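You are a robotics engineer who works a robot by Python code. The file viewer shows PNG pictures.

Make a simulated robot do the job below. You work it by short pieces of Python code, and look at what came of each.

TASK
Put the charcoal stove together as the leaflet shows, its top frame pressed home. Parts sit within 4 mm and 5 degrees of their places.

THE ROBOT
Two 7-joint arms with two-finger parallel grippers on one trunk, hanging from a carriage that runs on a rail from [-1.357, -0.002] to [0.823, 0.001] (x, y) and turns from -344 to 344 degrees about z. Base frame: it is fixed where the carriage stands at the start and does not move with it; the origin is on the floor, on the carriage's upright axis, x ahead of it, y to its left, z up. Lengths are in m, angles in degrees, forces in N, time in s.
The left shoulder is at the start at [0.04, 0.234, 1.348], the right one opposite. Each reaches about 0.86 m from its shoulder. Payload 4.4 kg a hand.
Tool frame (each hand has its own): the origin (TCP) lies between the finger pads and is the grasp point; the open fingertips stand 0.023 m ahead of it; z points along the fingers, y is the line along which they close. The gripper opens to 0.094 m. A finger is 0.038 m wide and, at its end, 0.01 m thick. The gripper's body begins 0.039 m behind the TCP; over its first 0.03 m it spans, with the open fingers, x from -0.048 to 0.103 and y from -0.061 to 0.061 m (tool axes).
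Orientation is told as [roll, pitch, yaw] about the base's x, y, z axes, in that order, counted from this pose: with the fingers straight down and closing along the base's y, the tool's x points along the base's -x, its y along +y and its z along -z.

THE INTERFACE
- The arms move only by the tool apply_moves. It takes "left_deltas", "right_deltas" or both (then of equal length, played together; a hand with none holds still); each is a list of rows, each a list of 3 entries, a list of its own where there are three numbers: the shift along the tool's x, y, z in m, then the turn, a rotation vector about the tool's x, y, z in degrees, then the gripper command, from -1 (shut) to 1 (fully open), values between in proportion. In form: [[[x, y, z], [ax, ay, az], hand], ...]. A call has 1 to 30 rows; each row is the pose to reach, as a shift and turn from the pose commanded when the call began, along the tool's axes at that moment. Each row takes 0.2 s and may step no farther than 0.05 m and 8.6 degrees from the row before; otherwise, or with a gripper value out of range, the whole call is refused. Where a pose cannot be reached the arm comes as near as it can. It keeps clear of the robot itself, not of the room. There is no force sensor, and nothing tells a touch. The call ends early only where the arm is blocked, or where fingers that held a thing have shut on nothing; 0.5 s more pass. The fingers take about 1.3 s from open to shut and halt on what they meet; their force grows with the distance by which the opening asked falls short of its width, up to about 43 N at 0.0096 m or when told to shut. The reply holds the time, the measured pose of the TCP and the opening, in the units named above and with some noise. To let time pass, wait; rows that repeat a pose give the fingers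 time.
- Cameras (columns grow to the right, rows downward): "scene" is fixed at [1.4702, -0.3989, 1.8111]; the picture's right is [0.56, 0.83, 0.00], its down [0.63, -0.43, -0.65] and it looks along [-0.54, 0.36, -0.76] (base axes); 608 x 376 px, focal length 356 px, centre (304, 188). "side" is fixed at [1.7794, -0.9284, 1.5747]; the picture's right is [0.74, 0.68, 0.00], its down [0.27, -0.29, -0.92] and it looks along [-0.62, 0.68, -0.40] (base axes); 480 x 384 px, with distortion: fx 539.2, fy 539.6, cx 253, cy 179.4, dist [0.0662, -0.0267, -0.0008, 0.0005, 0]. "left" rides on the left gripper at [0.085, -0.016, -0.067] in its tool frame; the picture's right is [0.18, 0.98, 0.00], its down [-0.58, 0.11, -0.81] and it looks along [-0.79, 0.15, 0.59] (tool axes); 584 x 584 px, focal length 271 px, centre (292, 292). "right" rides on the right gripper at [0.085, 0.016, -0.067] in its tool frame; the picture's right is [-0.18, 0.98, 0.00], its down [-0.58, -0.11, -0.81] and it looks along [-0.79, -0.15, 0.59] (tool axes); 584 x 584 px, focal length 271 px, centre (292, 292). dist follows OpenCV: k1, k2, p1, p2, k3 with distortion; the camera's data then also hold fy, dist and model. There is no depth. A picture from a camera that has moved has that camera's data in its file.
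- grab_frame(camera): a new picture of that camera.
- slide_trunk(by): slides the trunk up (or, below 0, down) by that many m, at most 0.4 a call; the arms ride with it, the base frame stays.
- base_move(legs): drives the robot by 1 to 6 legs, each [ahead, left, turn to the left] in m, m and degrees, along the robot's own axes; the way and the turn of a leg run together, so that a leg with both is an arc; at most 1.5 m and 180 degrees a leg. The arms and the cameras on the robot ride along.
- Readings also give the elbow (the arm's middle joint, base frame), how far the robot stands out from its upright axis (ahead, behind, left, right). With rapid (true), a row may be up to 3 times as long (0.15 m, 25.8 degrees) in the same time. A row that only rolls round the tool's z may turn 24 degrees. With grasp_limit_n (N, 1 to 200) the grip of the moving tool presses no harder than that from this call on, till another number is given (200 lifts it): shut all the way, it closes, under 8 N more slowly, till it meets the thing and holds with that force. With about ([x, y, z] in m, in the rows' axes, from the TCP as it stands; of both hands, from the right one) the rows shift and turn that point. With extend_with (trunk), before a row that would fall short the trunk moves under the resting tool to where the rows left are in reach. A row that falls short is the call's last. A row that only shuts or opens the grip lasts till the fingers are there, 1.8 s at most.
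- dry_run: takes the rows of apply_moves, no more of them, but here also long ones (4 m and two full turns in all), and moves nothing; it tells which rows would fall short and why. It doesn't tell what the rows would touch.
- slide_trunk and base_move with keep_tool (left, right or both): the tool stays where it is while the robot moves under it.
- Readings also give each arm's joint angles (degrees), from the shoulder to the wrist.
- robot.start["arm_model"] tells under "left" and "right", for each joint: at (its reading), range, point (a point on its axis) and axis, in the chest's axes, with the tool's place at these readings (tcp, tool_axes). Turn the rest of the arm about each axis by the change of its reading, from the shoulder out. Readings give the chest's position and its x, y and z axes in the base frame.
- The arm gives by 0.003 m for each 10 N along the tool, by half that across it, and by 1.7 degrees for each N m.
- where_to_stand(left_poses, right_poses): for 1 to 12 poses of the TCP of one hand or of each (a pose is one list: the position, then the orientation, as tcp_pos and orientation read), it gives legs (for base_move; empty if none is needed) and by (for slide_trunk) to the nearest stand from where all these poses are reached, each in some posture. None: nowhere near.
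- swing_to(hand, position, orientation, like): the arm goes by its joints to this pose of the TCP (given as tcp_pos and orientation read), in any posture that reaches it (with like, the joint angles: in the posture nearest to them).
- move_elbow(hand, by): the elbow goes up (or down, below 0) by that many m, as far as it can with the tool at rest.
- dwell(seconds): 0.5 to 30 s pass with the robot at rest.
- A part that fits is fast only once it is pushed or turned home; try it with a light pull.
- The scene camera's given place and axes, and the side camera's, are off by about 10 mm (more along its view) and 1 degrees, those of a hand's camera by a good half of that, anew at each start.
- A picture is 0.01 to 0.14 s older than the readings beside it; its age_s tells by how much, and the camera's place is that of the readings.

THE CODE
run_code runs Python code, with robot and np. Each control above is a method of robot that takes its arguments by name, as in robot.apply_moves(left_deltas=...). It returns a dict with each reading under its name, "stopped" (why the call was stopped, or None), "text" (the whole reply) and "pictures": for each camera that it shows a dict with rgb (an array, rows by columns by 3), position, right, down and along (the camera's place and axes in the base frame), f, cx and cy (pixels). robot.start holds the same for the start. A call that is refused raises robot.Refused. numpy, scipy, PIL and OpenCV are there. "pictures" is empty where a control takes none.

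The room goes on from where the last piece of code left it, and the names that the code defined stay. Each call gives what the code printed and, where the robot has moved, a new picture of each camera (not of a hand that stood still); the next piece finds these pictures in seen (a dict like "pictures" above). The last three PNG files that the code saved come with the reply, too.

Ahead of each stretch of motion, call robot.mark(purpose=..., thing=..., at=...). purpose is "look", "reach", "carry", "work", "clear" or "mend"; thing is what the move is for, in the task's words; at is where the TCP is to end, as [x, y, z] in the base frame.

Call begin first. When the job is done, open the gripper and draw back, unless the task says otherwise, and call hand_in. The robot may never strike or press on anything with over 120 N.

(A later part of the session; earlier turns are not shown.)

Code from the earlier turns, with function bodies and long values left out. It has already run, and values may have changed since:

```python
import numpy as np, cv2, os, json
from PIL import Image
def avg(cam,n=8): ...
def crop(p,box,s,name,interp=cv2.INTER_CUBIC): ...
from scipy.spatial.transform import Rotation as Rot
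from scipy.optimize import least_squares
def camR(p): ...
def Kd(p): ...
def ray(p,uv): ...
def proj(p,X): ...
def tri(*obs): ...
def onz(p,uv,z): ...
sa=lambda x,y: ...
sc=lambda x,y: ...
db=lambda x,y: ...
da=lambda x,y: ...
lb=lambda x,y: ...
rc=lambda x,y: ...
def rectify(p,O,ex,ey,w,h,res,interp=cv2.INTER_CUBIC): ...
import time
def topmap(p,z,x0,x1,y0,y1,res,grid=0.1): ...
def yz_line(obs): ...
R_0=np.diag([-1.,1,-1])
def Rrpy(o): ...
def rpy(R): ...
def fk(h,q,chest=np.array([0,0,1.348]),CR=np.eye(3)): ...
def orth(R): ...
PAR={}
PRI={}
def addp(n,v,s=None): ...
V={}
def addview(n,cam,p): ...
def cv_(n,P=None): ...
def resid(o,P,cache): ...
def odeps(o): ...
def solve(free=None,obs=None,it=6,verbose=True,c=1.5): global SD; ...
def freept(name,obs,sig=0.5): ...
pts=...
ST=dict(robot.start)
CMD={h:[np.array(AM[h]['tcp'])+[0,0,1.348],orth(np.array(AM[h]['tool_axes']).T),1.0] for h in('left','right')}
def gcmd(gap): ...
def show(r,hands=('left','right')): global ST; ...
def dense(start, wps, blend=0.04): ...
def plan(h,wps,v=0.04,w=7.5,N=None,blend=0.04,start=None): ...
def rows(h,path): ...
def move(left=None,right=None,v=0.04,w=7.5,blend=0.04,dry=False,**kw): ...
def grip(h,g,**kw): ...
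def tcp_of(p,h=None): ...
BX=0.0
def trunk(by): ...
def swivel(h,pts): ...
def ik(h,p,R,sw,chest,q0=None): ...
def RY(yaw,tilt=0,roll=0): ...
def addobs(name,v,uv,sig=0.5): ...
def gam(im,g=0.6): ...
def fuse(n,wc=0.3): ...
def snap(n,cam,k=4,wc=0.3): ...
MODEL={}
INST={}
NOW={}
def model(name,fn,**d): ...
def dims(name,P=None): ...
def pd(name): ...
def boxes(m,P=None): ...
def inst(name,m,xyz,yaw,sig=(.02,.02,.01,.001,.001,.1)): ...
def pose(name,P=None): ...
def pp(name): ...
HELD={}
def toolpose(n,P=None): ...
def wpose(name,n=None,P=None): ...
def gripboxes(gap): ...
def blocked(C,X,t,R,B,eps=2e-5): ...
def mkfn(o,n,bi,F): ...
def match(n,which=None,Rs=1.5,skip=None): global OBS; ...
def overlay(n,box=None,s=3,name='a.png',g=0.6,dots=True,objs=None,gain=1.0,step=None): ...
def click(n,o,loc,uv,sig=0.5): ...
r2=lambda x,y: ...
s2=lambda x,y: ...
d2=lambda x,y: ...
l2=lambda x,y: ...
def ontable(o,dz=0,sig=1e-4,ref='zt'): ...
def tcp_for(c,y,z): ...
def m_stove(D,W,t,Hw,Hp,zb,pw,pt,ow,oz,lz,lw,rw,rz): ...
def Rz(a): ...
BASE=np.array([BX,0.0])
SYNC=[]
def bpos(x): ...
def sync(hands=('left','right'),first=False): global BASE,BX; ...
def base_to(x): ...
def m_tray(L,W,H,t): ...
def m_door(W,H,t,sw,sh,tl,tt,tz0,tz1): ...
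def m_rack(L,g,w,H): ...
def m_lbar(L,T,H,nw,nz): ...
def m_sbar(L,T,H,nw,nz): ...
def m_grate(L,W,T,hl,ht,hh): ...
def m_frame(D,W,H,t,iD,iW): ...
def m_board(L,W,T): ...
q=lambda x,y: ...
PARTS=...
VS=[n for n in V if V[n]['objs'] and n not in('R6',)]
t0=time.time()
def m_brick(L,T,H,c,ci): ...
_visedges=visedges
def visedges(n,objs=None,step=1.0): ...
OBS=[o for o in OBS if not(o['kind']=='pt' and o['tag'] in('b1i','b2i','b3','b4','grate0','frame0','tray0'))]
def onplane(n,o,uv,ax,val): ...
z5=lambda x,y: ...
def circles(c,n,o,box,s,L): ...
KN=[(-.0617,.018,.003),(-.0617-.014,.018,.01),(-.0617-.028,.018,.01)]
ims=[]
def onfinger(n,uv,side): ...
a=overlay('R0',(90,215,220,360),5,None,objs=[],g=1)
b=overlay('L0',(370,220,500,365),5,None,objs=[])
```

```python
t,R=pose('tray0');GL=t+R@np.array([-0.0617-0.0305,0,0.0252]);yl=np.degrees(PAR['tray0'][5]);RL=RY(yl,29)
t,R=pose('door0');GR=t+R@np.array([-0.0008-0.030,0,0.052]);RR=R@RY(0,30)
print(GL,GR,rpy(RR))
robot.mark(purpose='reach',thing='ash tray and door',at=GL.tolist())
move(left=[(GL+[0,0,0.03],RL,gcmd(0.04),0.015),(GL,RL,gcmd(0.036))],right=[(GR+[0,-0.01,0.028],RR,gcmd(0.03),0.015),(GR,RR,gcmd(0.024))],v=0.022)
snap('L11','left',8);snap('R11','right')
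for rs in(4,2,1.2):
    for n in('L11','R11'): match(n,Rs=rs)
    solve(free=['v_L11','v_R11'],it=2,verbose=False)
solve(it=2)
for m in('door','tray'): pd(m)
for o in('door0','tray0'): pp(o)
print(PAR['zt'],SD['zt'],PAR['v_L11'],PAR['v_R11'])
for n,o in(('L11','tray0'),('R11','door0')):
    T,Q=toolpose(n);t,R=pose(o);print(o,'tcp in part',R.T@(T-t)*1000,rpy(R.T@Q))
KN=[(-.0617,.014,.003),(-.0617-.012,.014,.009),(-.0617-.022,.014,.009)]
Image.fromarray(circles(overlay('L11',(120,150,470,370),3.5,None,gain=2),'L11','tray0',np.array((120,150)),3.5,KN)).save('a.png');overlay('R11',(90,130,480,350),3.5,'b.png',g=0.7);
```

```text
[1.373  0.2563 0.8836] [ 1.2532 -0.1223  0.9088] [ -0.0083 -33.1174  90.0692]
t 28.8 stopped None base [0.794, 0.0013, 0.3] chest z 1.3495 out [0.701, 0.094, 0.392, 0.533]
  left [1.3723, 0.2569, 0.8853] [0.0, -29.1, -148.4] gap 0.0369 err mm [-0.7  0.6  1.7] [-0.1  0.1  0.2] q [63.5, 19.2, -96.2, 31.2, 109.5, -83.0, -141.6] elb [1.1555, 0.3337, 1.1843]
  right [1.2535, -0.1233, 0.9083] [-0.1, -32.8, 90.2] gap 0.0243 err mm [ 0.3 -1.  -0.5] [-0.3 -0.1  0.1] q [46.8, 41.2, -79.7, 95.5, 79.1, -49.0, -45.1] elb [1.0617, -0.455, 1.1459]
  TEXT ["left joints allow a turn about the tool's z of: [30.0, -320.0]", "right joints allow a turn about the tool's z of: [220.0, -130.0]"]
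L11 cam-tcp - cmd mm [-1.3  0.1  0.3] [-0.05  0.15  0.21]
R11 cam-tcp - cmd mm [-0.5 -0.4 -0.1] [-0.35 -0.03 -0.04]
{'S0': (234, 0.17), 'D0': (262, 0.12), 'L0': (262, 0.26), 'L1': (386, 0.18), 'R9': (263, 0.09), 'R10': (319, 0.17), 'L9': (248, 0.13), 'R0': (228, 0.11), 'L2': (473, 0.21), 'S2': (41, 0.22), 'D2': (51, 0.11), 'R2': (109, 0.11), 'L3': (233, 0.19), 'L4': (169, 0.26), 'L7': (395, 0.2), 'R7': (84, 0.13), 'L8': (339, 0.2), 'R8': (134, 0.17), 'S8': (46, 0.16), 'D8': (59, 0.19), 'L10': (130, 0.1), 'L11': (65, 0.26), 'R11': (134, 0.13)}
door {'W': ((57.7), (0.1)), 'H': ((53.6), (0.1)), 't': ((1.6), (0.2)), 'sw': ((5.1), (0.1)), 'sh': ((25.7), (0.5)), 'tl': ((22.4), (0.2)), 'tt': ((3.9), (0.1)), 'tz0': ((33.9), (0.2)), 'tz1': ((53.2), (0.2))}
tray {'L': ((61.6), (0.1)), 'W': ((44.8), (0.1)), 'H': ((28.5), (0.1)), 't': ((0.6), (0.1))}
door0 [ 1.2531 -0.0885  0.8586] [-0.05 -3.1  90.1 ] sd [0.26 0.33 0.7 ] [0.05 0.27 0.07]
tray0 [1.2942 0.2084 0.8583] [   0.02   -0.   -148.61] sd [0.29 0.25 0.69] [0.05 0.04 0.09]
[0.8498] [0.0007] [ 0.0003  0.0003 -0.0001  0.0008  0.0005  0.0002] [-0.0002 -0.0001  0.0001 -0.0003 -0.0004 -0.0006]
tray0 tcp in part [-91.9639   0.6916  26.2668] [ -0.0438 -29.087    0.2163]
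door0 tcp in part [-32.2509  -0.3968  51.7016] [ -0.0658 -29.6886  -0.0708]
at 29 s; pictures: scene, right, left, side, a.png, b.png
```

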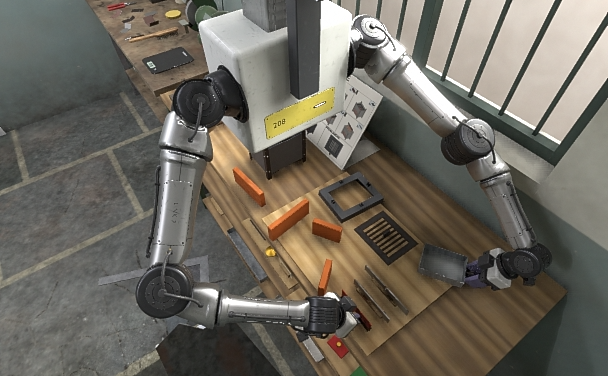

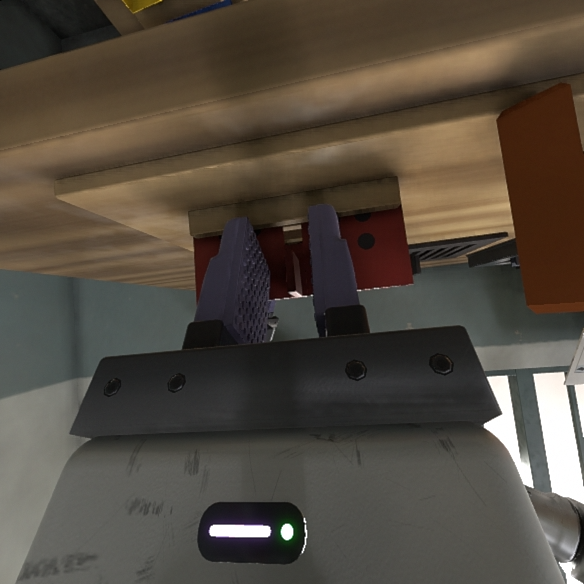

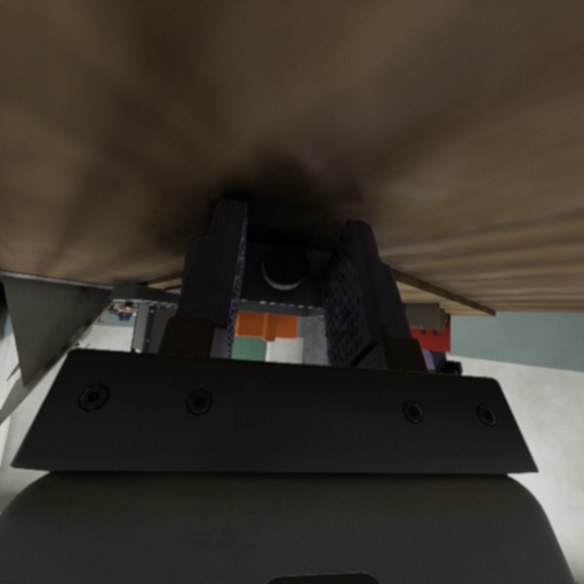

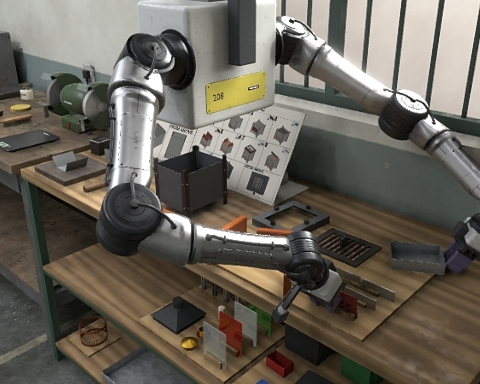

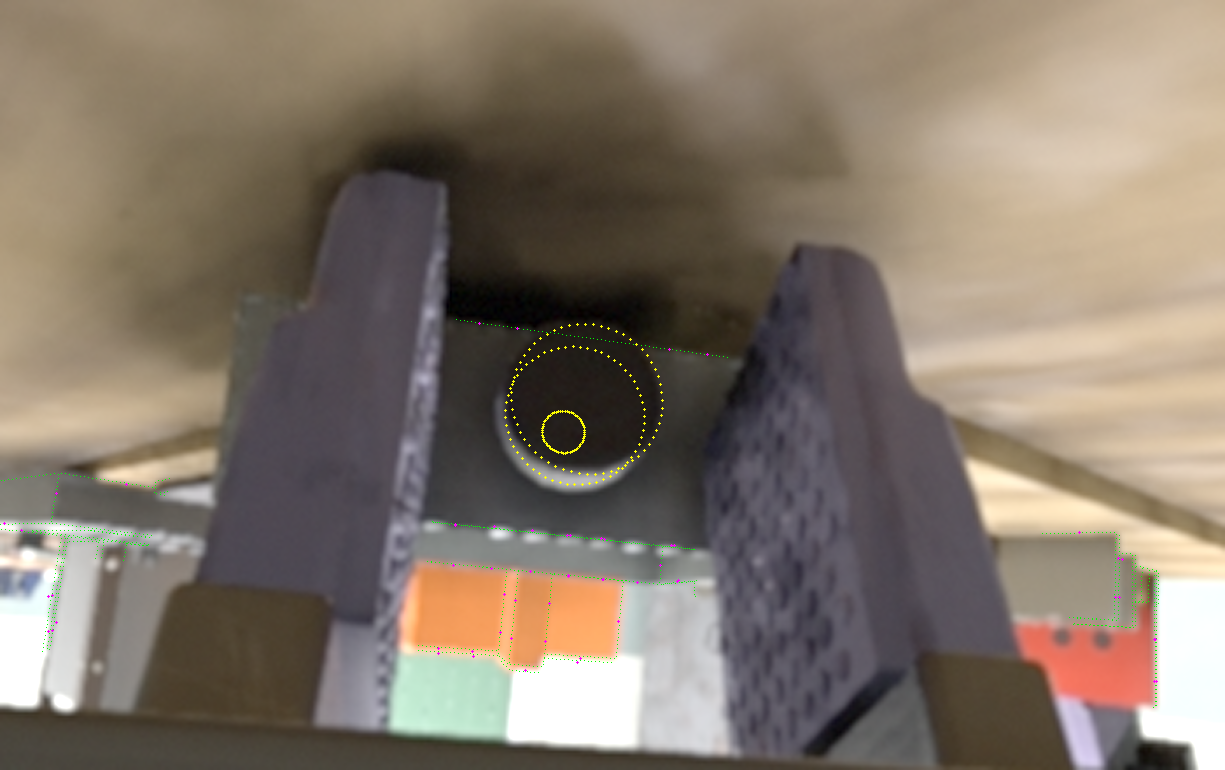

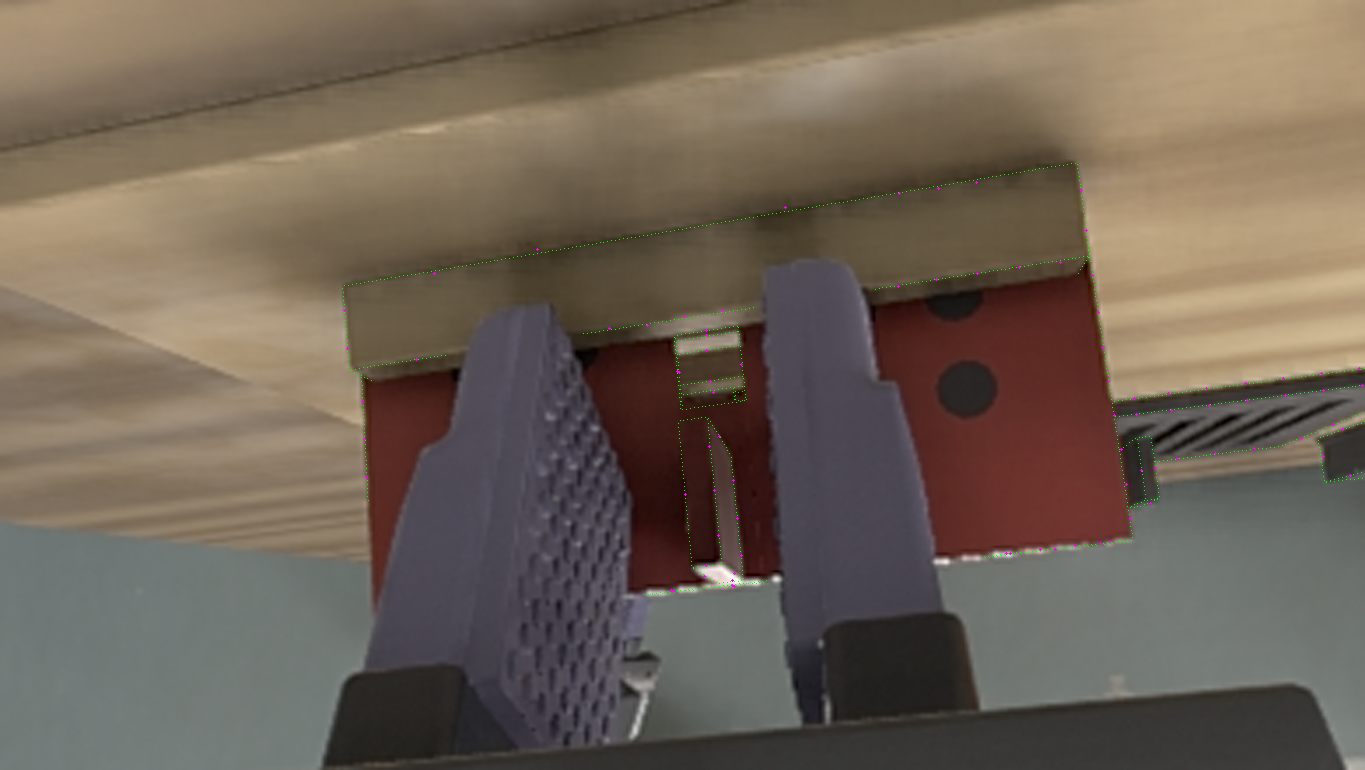

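```python
r=robot.apply_moves(left_deltas=[[[0,0,0],[0,0,0],-1]],right_deltas=[[[0,0,0],[0,0,0],-1]]);CMD['left'][2]=CMD['right'][2]=-1;show(r)
snap('L12','left');snap('R12','right')
robot.mark(purpose='carry',thing='ash tray',at=[0.536,0.06,0.901])
up=pose('door0')[1][:,2]
move(left=[(GL+[0,0,0.025],RL,-1)],right=[(GR+up*0.025,RR,-1)],v=0.015)
snap('L13','left',8);snap('R13','right');snap('D13','side')
a=overlay('L12',(120,150,470,370),2,None,gain=2,objs=[]);b=overlay('L13',(120,150,470,370),2,None,gain=2,objs=[]);c=overlay('R12',(120,150,470,370),2,None,objs=[]);d=overlay('R13',(120,150,470,370),2,None,objs=[])
Image.fromarray(np.vstack([np.hstack([a,b]),np.hstack([c,d])])).save('a.png');overlay('D13',(280,200,480,330),6,'b.png',objs=[]);
```

```text
t 29.8 stopped None base [0.794, 0.0013, 0.3] chest z 1.3495 out [0.701, 0.094, 0.392, 0.533]
  left [1.3724, 0.2569, 0.8853] [0.0, -29.0, -148.4] gap 0.0179 err mm [-0.6  0.6  1.7] [0.  0.  0.2] q [63.5, 19.2, -96.2, 31.2, 109.5, -83.0, -141.6] elb [1.1555, 0.3337, 1.1843]
  right [1.2535, -0.1232, 0.9085] [-0.1, -32.8, 90.2] gap 0.0032 err mm [ 0.3 -0.9 -0.3] [-0.3 -0.1  0.1] q [46.8, 41.1, -79.7, 95.5, 79.1, -49.0, -45.1] elb [1.0617, -0.4521, 1.1452]
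  TEXT ["left joints allow a turn about the tool's z of: [30.0, -320.0]", "right joints allow a turn about the tool's z of: [220.0, -130.0]"]
L12 cam-tcp - cmd mm [-1.2  0.1  0.4] [-0.03  0.14  0.2 ]
R12 cam-tcp - cmd mm [-0.5 -0.2  0.1] [-0.34 -0.04 -0.03]
t 31.1 stopped None base [0.794, 0.0013, 0.3] chest z 1.3473 out [0.704, 0.094, 0.422, 0.541]
  left [1.3736, 0.2573, 0.9094] [0.0, -28.9, -148.4] gap 0.0179 err mm [0.6 1.  0.8] [ 0.1 -0.1  0.2] q [66.7, 23.4, -98.5, 40.1, 111.2, -82.5, -137.1] elb [1.1556, 0.3601, 1.2026]
  right [1.2535, -0.1231, 0.9331] [-0.1, -32.8, 90.0] gap 0.0032 err mm [ 0.3  0.6 -0.7] [-0.3 -0.1 -0.1] q [49.4, 42.9, -80.2, 99.3, 79.5, -50.4, -42.1] elb [1.0628, -0.4648, 1.1588]
  TEXT ["left joints allow a turn about the tool's z of: [30.0, -320.0]", "right joints allow a turn about the tool's z of: [220.0, -130.0]"]
L13 cam-tcp - cmd mm [-1.5  1.  -0.2] [-0.03 -0.02  0.21]
R13 cam-tcp - cmd mm [-0.5  0.1  0.8] [-0.37 -0.08  0.03]
at 31 s; pictures: scene, right, left, side, a.png, b.png
```

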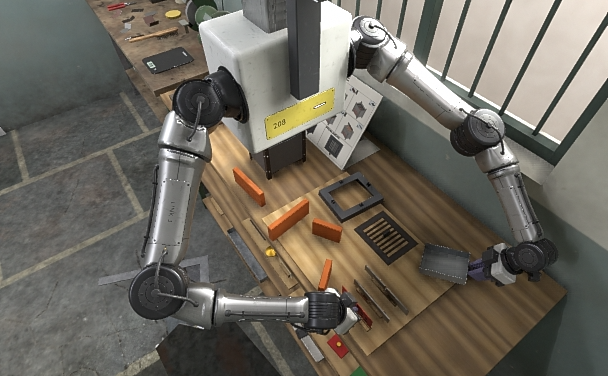

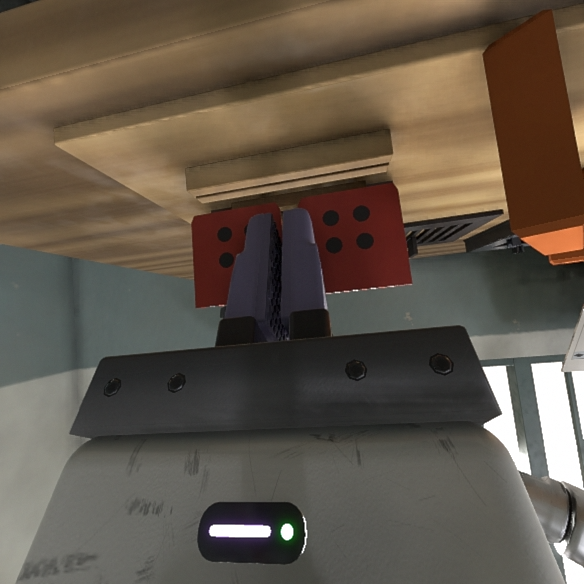

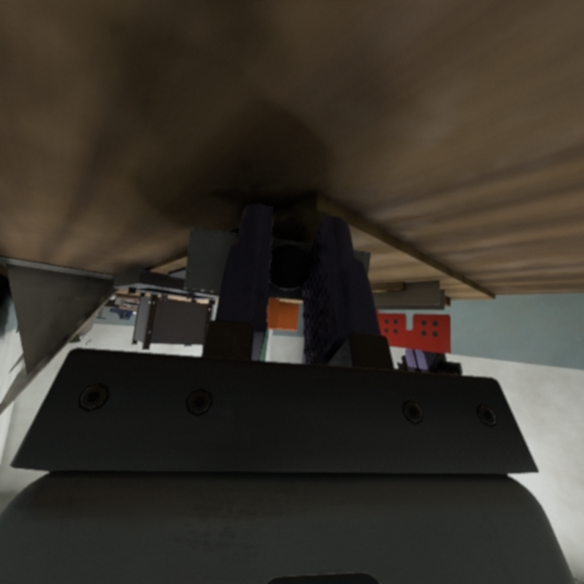

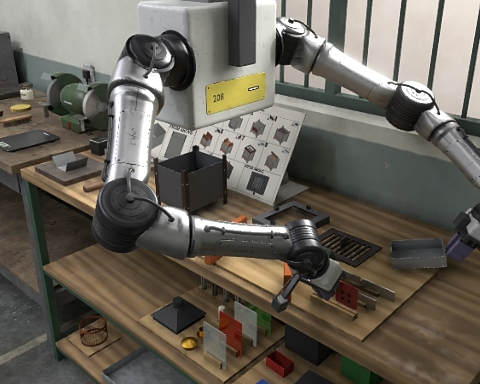

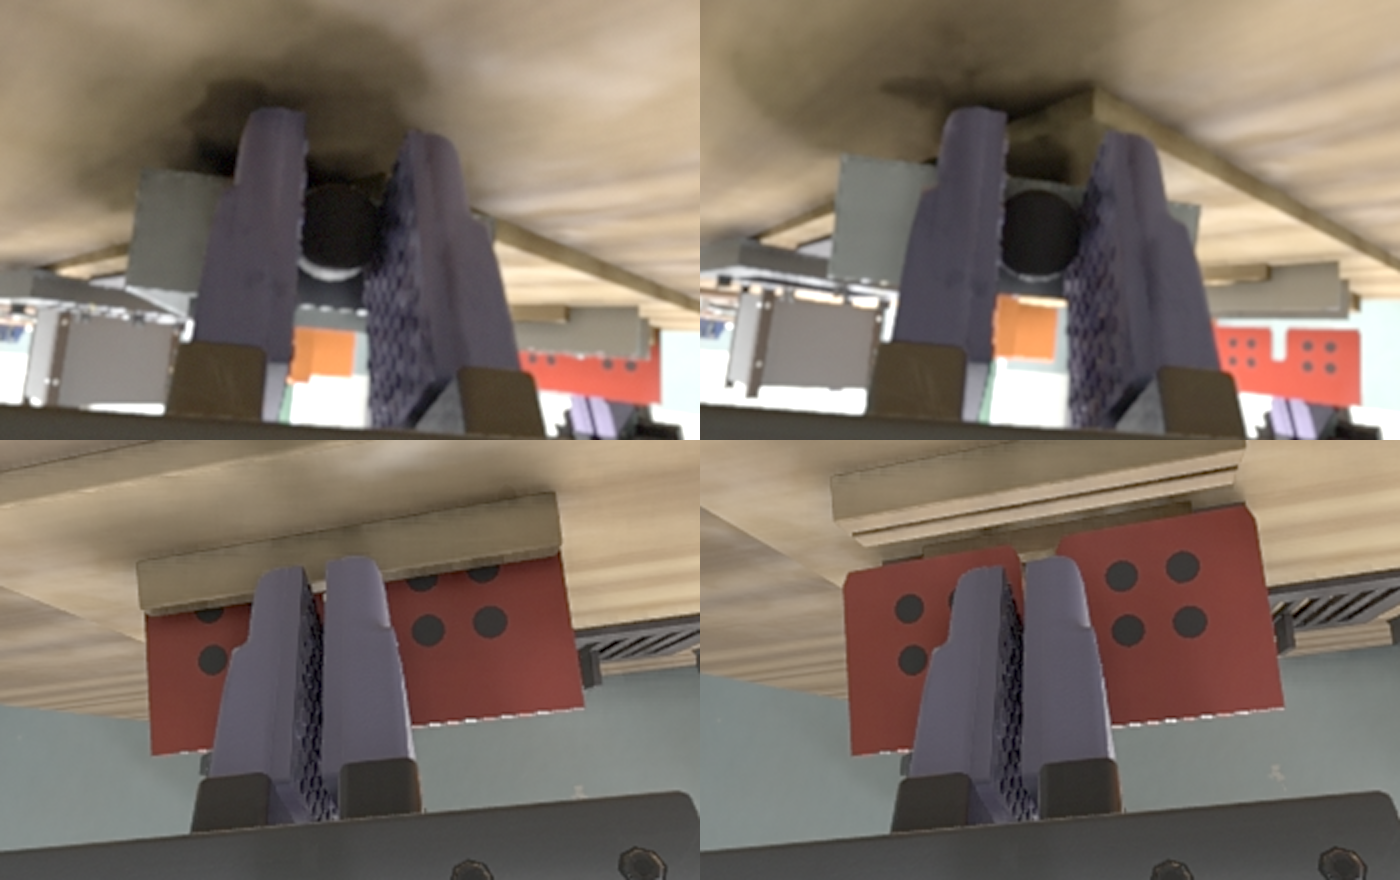

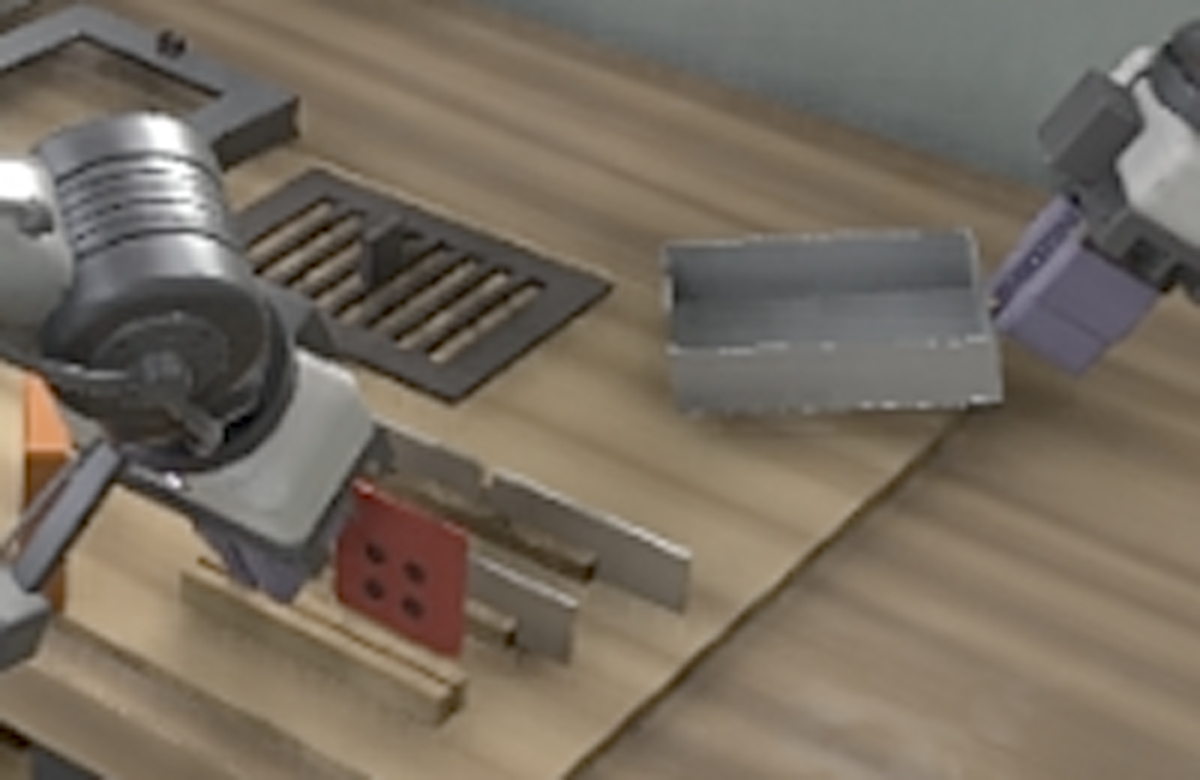

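```python
snap('S13','scene')
inst('tray1','tray',PAR['tray0'][:3]+[0,0,0.011],-148.6,(.02,.02,.02,.1,.3,.1));PAR['tray1'][4]=np.radians(9.5)
for n in('L13','D13','S13'): V[n]['objs']=['tray1']
z6=lambda x,y:(280+x/6,200+y/6)
for loc,uv in(('(L,-W,H)',(664,242)),('(-L,-W,H)',(975,229)),('(L,W,H)',(668,349)),('(L,W,0)',(680,412)),('(-L,W,0)',(1003,403)),('(-L,W,H)',(996,339))): click('D13','tray1',loc,z6(*uv))
click('L13','tray1','(-L,-W,0)',(120+141/2,150+153/2));click('L13','tray1','(-L,W,0)',(120+501/2,150+205/2))
solve(free=['tray1'],c=50,verbose=False)
for rs in(2,1.2):
    for n in('L13','D13','S13'): match(n,Rs=rs)
    solve(free=['tray1','v_L13'])
pp('tray1');t,R=pose('tray1');print('far end above board',(t+R@[0.0617,0,0])[2]-0.8583)
T,Q=toolpose('L13');print('tcp in part',R.T@(T-t)*1000,rpy(R.T@Q),'knob in tool',Q.T@(t+R@[-.0787,0,.014]-T))
```

```text
{'D13': (41, 0.26), 'L13': (12, 0.28), 'S13': (30, 0.16)}
{'D13': (37, 0.23), 'L13': (13, 0.14), 'S13': (29, 0.1)}
tray1 [1.2982 0.2104 0.8699] [  -0.19    9.58 -148.64] sd [0.22 0.36 0.29] [0.13 0.32 0.3 ]
far end above board 0.001304853307780407
tcp in part [-93.4488   0.1279  23.6861] [  0.259  -38.5374   0.06  ] knob in tool [-0.0055 -0.0002  0.0168]
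at 31 s; pictures: none, as the robot has not moved
```

```python
robot.mark(purpose='mend',thing='ash tray',at=[1.347,0.24,0.891])
move(left=[(GL,RL,-1)],v=0.015)
grip('left',1)
inst('tray2','tray',PAR['tray0'][:3],-148.6);ontable('tray2',ref='zbd');NOW['tray']='tray2';NOW.pop('door')
snap('L14','left',8);snap('D14','side');snap('S14','scene');V['D14']['objs']=V['S14']['objs']=['tray2']
for rs in(3,2,1.2):
    for n in('L14','D14','S14'): match(n,Rs=rs if n[0]=='L' else 1.2)
    solve(free=['tray2','v_L14'],it=3)
pp('tray2');t,R=pose('tray2');T,Q=toolpose('L14');print('tcp in part',R.T@(T-t)*1000,rpy(R.T@Q))
overlay('L14',(120,150,470,370),3.5,'a.png',gain=2);
```

```text
t 32.1 stopped None base [0.794, 0.0013, 0.3] chest z 1.3474 out [0.701, 0.094, 0.394, 0.541]
  left [1.3713, 0.2574, 0.8845] [-0.1, -29.5, -148.4] gap 0.0179 err mm [-1.7  1.1  0.9] [-0.2  0.5  0.1] q [64.0, 19.4, -97.5, 31.6, 111.0, -83.0, -141.7] elb [1.1554, 0.3329, 1.184]
  TEXT ["left joints allow a turn about the tool's z of: [30.0, -320.0]"]
t 33.5 stopped None base [0.794, 0.0013, 0.3] chest z 1.3474 out [0.702, 0.094, 0.392, 0.541]
  left [1.3715, 0.2571, 0.8834] [-0.1, -29.1, -148.3] gap 0.0935 err mm [-1.5  0.8 -0.2] [0.  0.1 0.2] q [63.9, 19.1, -97.5, 31.1, 110.7, -82.8, -141.8] elb [1.1552, 0.3318, 1.1837]
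  TEXT ["left joints allow a turn about the tool's z of: [30.0, -320.0]"]
L14 cam-tcp - cmd mm [-1.5  1.7 -1.6] [0.01 0.23 0.16]
{'L14': (113, 0.21), 'D14': (23, 0.24), 'S14': (32, 0.2)}
{'L14': (112, 0.15), 'D14': (24, 0.25), 'S14': (32, 0.21)}
{'L14': (111, 0.18), 'D14': (23, 0.22), 'S14': (31, 0.21)}
tray2 [1.2937 0.2079 0.8584] [  -0.02   -0.02 -148.33] sd [0.19 0.19 0.09] [0.05 0.05 0.07]
tcp in part [-92.864    0.8527  25.32  ] [ -0.1211 -29.0341  -0.0762]
at 34 s; pictures: scene, left, side, a.png
```

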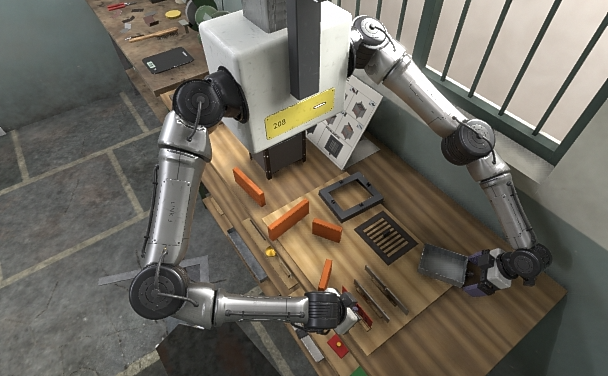

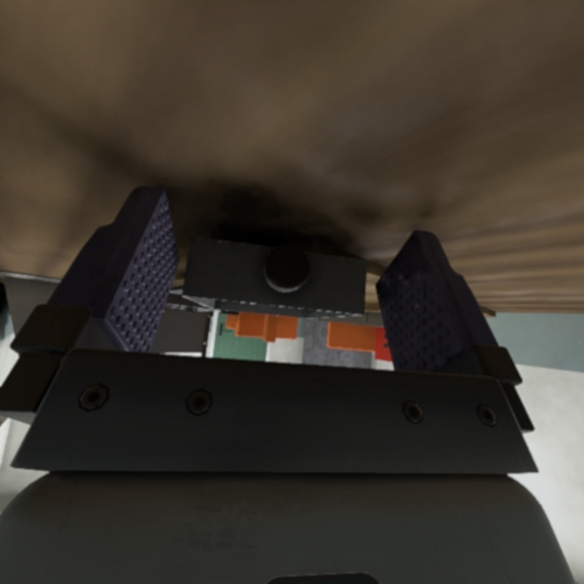

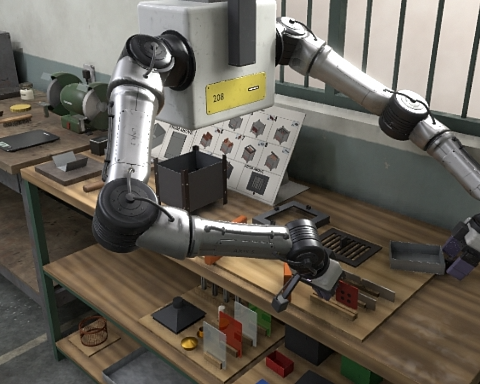

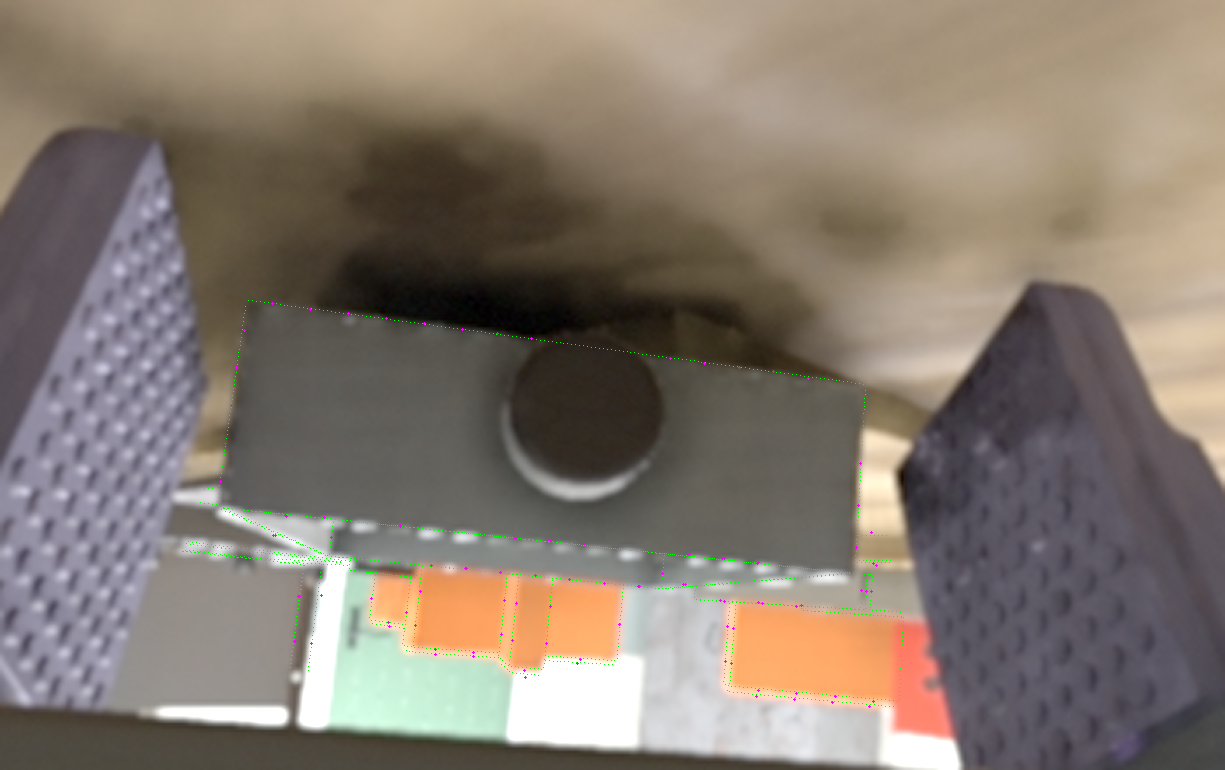

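```python
p=CMD['left'][0].copy();GL2=p+R@np.array([0.031,-0.0011,0.007])
move(left=[(p+R@np.array([0.002,-0.0011,0.007]),RL,1,0.003),(GL2,RL,1)],v=0.012)
snap('L15','left',8)
for rs in(3,1.2):
    match('L15',Rs=rs);solve(free=['v_L15'],it=3)
T,Q=toolpose('L15');e=R.T@(T-t)*1000;print('tcp in part',e,rpy(R.T@Q))
assert abs(e[0]+62)<3 and abs(e[1])<2
grip('left',-1)
move(left=[(GL2+[0,0,0.03],RL,-1)],v=0.015)
snap('L16','left',8);snap('D16','side')
a=overlay('L15',(120,150,470,370),2,None,gain=2);b=overlay('L16',(120,150,470,370),2,None,gain=2,objs=[]);Image.fromarray(np.hstack([a,b])).save('a.png');overlay('D16',(340,200,480,300),6,'b.png',objs=[]);
```

```text
t 34.9 stopped None base [0.794, 0.0013, 0.3] chest z 1.3474 out [0.68, 0.094, 0.443, 0.541]
  left [1.3445, 0.2414, 0.8888] [-0.1, -29.0, -148.3] gap 0.0935 err mm [-1.6  0.4 -1.8] [0.1 0.  0.2] q [64.4, 26.3, -97.7, 49.0, 108.7, -78.8, -131.6] elb [1.1447, 0.3759, 1.1951]
  TEXT ["left joints allow a turn about the tool's z of: [40.0, -310.0]"]
L15 cam-tcp - cmd mm [-1.3  0.1 -1.1] [0.18 0.17 0.1 ]
{'L15': (165, 0.33)}
{'L15': (161, 0.31)}
tcp in part [-61.6914  -0.3847  31.4187] [ -0.1801 -28.9847  -0.0875]
t 36.0 stopped None base [0.794, 0.0013, 0.3] chest z 1.3476 out [0.679, 0.094, 0.444, 0.541]
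  left [1.3458, 0.2408, 0.8914] [-0.1, -29.0, -148.3] gap 0.0898 err mm [-0.3 -0.2  0.8] [0.1 0.  0.2] q [65.3, 26.3, -99.6, 49.5, 110.2, -78.0, -131.6] elb [1.1475, 0.3752, 1.1978]
  TEXT ["left joints allow a turn about the tool's z of: [40.0, -310.0]"]
t 37.5 stopped None base [0.794, 0.0013, 0.3] chest z 1.3476 out [0.68, 0.094, 0.463, 0.541]
  left [1.3445, 0.241, 0.9187] [0.0, -29.1, -148.5] gap 0.0898 err mm [-1.6  0.  -1.9] [-0.1  0.1  0.1] q [67.5, 29.3, -98.7, 55.6, 109.7, -79.3, -128.1] elb [1.1434, 0.3936, 1.2105]
  TEXT ["left joints allow a turn about the tool's z of: [40.0, -310.0]"]
L16 cam-tcp - cmd mm [-2.9 -0.5 -1.3] [-0.19  0.03  0.25]
at 37 s; pictures: scene, left, side, a.png, b.png
```

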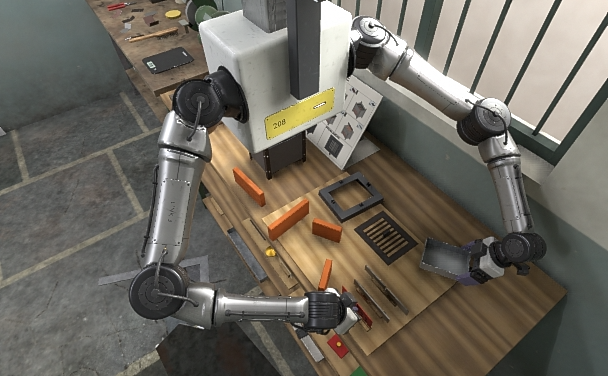

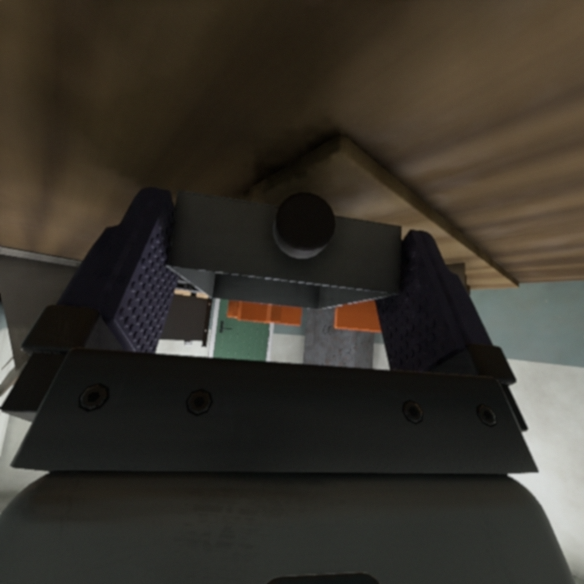

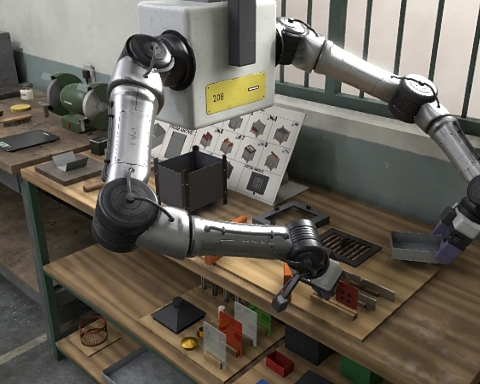

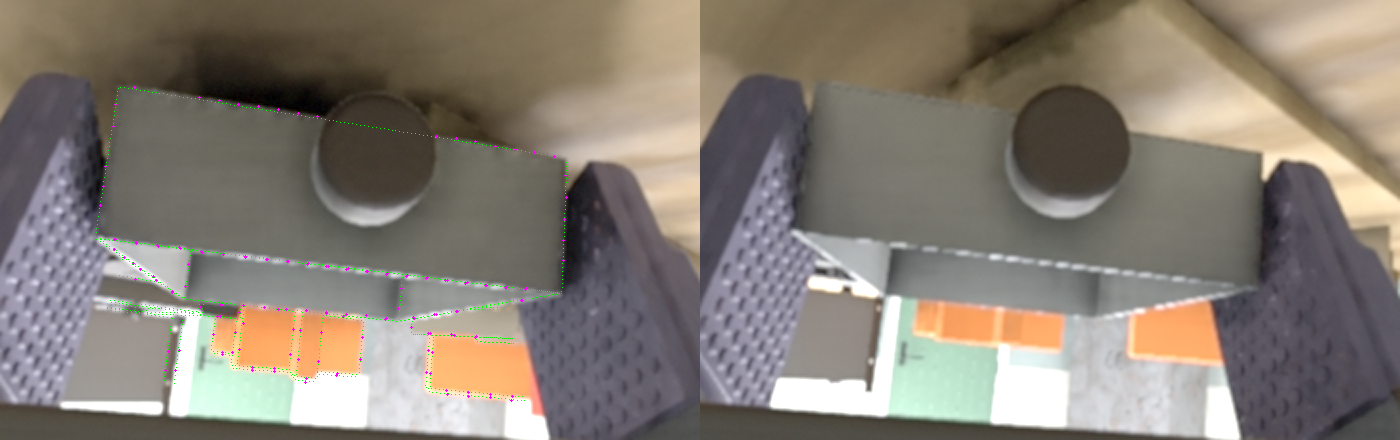

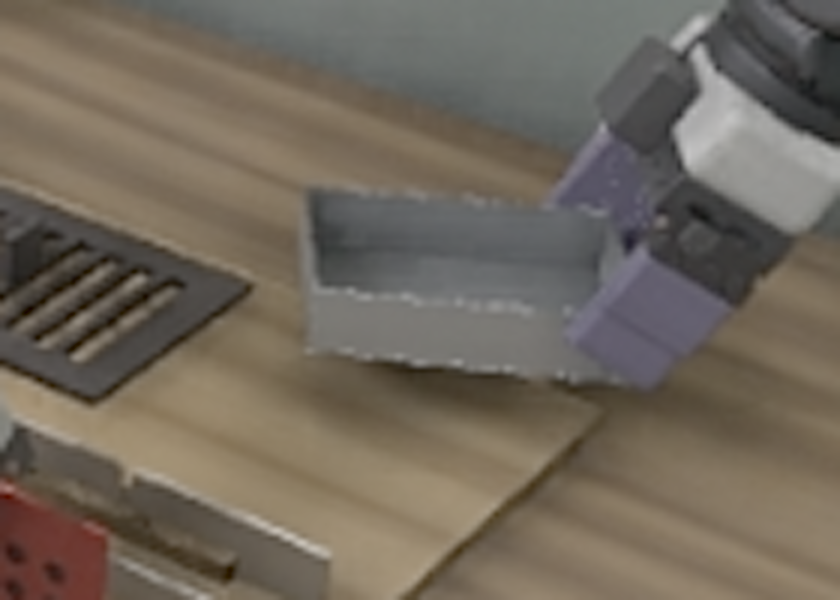

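```python
robot.mark(purpose='carry',thing='ash tray',at=[0.525,0.06,0.908])
NOW.pop('tray')
pl=CMD['left'][0].copy();pr=CMD['right'][0].copy()
move(left=[(pl+[0.005,-0.025,0.06],RY(-125,29),-1),([BX+0.64,0.065,1.075],RY(0,29),-1)],right=[(pr+[0.005,-0.01,0.06],RY(85,31),-1),([BX+0.56,-0.15,1.07],RY(35,30),-1)],w=8.3)
print(swivel('left',fk('left',ST['left_joint angles'])[2]))
print(ik('left',CMD['left'][0],CMD['left'][1],32,[BX,0,1.348]))
```

```text
t 42.0 stopped None base [0.794, 0.0013, 0.3] chest z 1.3471 out [0.668, 0.094, 0.406, 0.542]
  left [1.4332, 0.0659, 1.0739] [-0.5, -28.9, 0.3] gap 0.0898 err mm [-0.5  0.9 -1.1] [-0.4  0.1  0.1] q [85.9, 19.2, -105.4, 83.3, 58.7, -62.7, 76.0] elb [1.1938, 0.3353, 1.3115]
  right [1.3526, -0.15, 1.0696] [-0.1, -30.0, 35.2] gap 0.0032 err mm [-1.1  0.  -0.4] [-0.1 -0.   0.1] q [58.6, 42.4, -70.4, 105.9, 54.3, -66.4, 26.5] elb [1.0929, -0.4604, 1.2026]
  TEXT ["left joints allow a turn about the tool's z of: [260.0, -160.0]", "right joints allow a turn about the tool's z of: [200.0, -240.0]"]
10.863718471393858
(array([  98.,   14., -126.,   84.,   69.,  -50.,   84.]), 'err 0.0', 'sw 32', array([1.202, 0.301, 1.383]))
at 42 s; pictures: scene, right, left, side
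```

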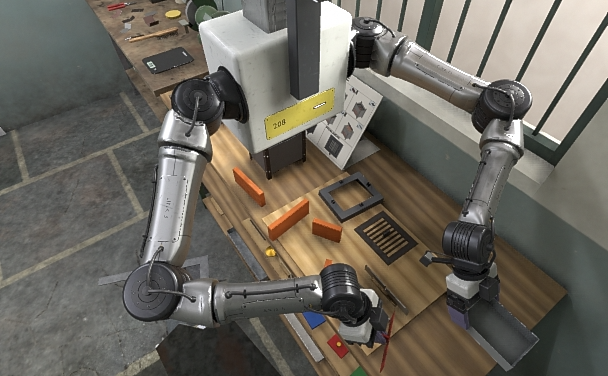

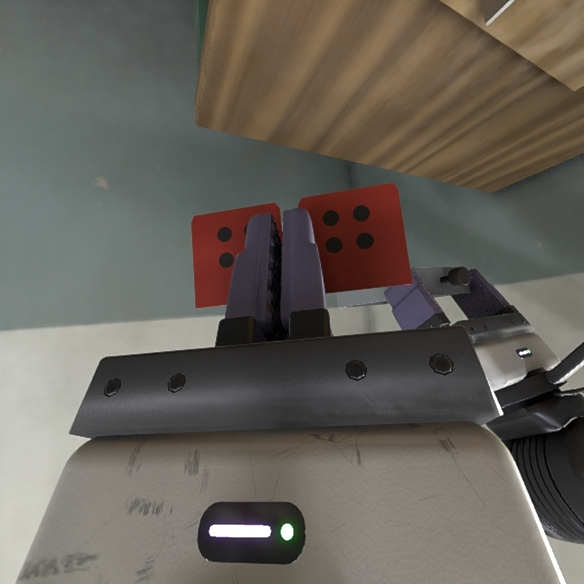

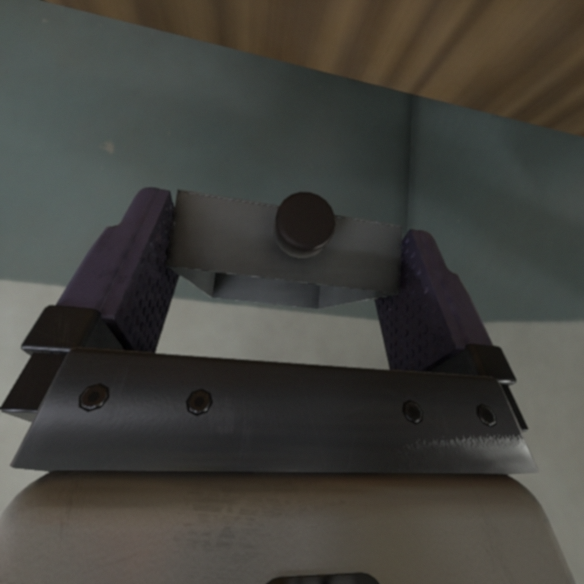

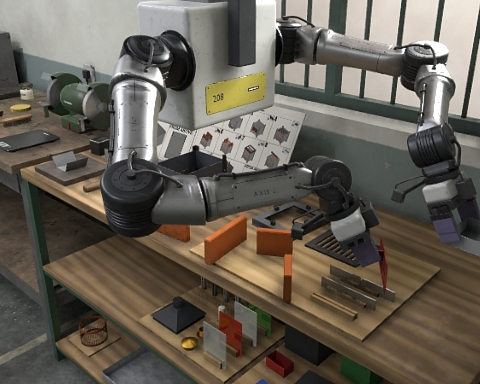

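```python
def hold(name,src,n):
    t,R=wpose(src,n);T,Q=toolpose(n);Q=Q@R_0;tl=Q.T@(t-T);Rl=Q.T@R
    INST[name]=INST[src];HELD[name]=V[n]['cam']
    yaw=np.arctan2(Rl[1,0]-Rl[0,1],Rl[0,0]+Rl[1,1]);rv=Rot.from_matrix(Rz(-np.degrees(yaw))@Rl).as_rotvec()
    addp(name,np.r_[tl,rv[:2],yaw],(.002,.002,.002,.02,.02,.02))
hold('trayH','tray2','L15');hold('doorH','door0','R11')
NOW['tray']='trayH';NOW['door']='doorH'
snap('L17','left',8);snap('R17','right');V['L17']['objs']=['trayH'];V['R17']['objs']=['doorH','trayH'];V['R17']['with']='L17';V['R13']['objs']=['doorH']
PRI['trayH'][0][[1,3,5]]=0;PRI['trayH'][1][[1,3,5]]=[.0005,.004,.004];PRI['doorH'][0][[1,3,5]]=0;PRI['doorH'][1][[1,3,5]]=[.0005,.004,.004]
for rs in(4,2,1.2):
    for n in('L17','R17','R13'): match(n,Rs=rs)
    solve(free=['trayH','doorH','v_L17'],it=3,verbose=rs<1.3)
pp('trayH');pp('doorH')
r=robot.move_elbow(hand='left',by=0.08);show(r,('left',))
base_to(-0.12)
snap('L18','left',8);snap('R18','right');V['R18']['with']='L18';V['L18']['with']='R18'
overlay('L18',(0,0,584,360),2.5,'a.png');overlay('R18',(0,0,584,360),2.5,'b.png');
```

```text
L17 cam-tcp - cmd mm [-1.8  0.3 -1.7] [-0.41  0.19  0.12]
R17 cam-tcp - cmd mm [-0.3 -0.7  0.6] [-0.04 -0.15  0.14]
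{'L17': (82, 0.27), 'R17': (59, 0.11), 'R13': (46, 0.12)}
trayH [ 0.0377  0.0001 -0.0582] [-0.08 29.1  -0.09] sd [0.15 0.16 0.11] [0.13 0.06 0.13]
doorH [ 0.002  -0.0002 -0.061 ] [ 0.1  29.73  0.18] sd [0.07 0.04 0.08] [0.11 0.19 0.12]
t 43.1 stopped None base [0.794, 0.0014, 0.3] chest z 1.3477 out [0.668, 0.094, 0.37, 0.542]
  left [1.433, 0.0664, 1.0739] [-0.5, -28.9, 0.2] gap 0.0898 err mm [-0.7  1.4 -1.1] [-0.4  0.1 -0. ] q [100.0, 12.2, -129.0, 83.3, 71.1, -46.7, 85.1] elb [1.2009, 0.2938, 1.3934]
base [-0.1199  0.5975]
t 48.1 stopped None base [-0.1184, -0.0012, 0.7] chest z 1.3483 out [0.668, 0.094, 0.371, 0.542]
  left [0.5193, 0.0661, 1.0741] [-0.3, -28.7, 0.3] gap 0.0898 err mm [-0.6  0.3 -0.9] [-0.3  0.3 -0. ] q [100.0, 12.3, -128.8, 83.3, 71.1, -46.8, 84.9] elb [0.2869, 0.2925, 1.3936]
  right [0.4403, -0.1506, 1.0694] [-0.1, -30.0, 35.4] gap 0.0032 err mm [-0.3 -1.2 -0.6] [-0.1 -0.1  0.2] q [58.5, 42.3, -70.5, 105.8, 54.3, -66.3, 26.4] elb [0.1834, -0.4617, 1.199]
L18 cam-tcp - cmd mm [-1.5  1.3 -1.6] [-0.36  0.15  0.08]
R18 cam-tcp - cmd mm [-0.8  1.2 -0.9] [-0.09 -0.14  0.18]
at 48 s; pictures: scene, right, left, side, a.png, b.png
```

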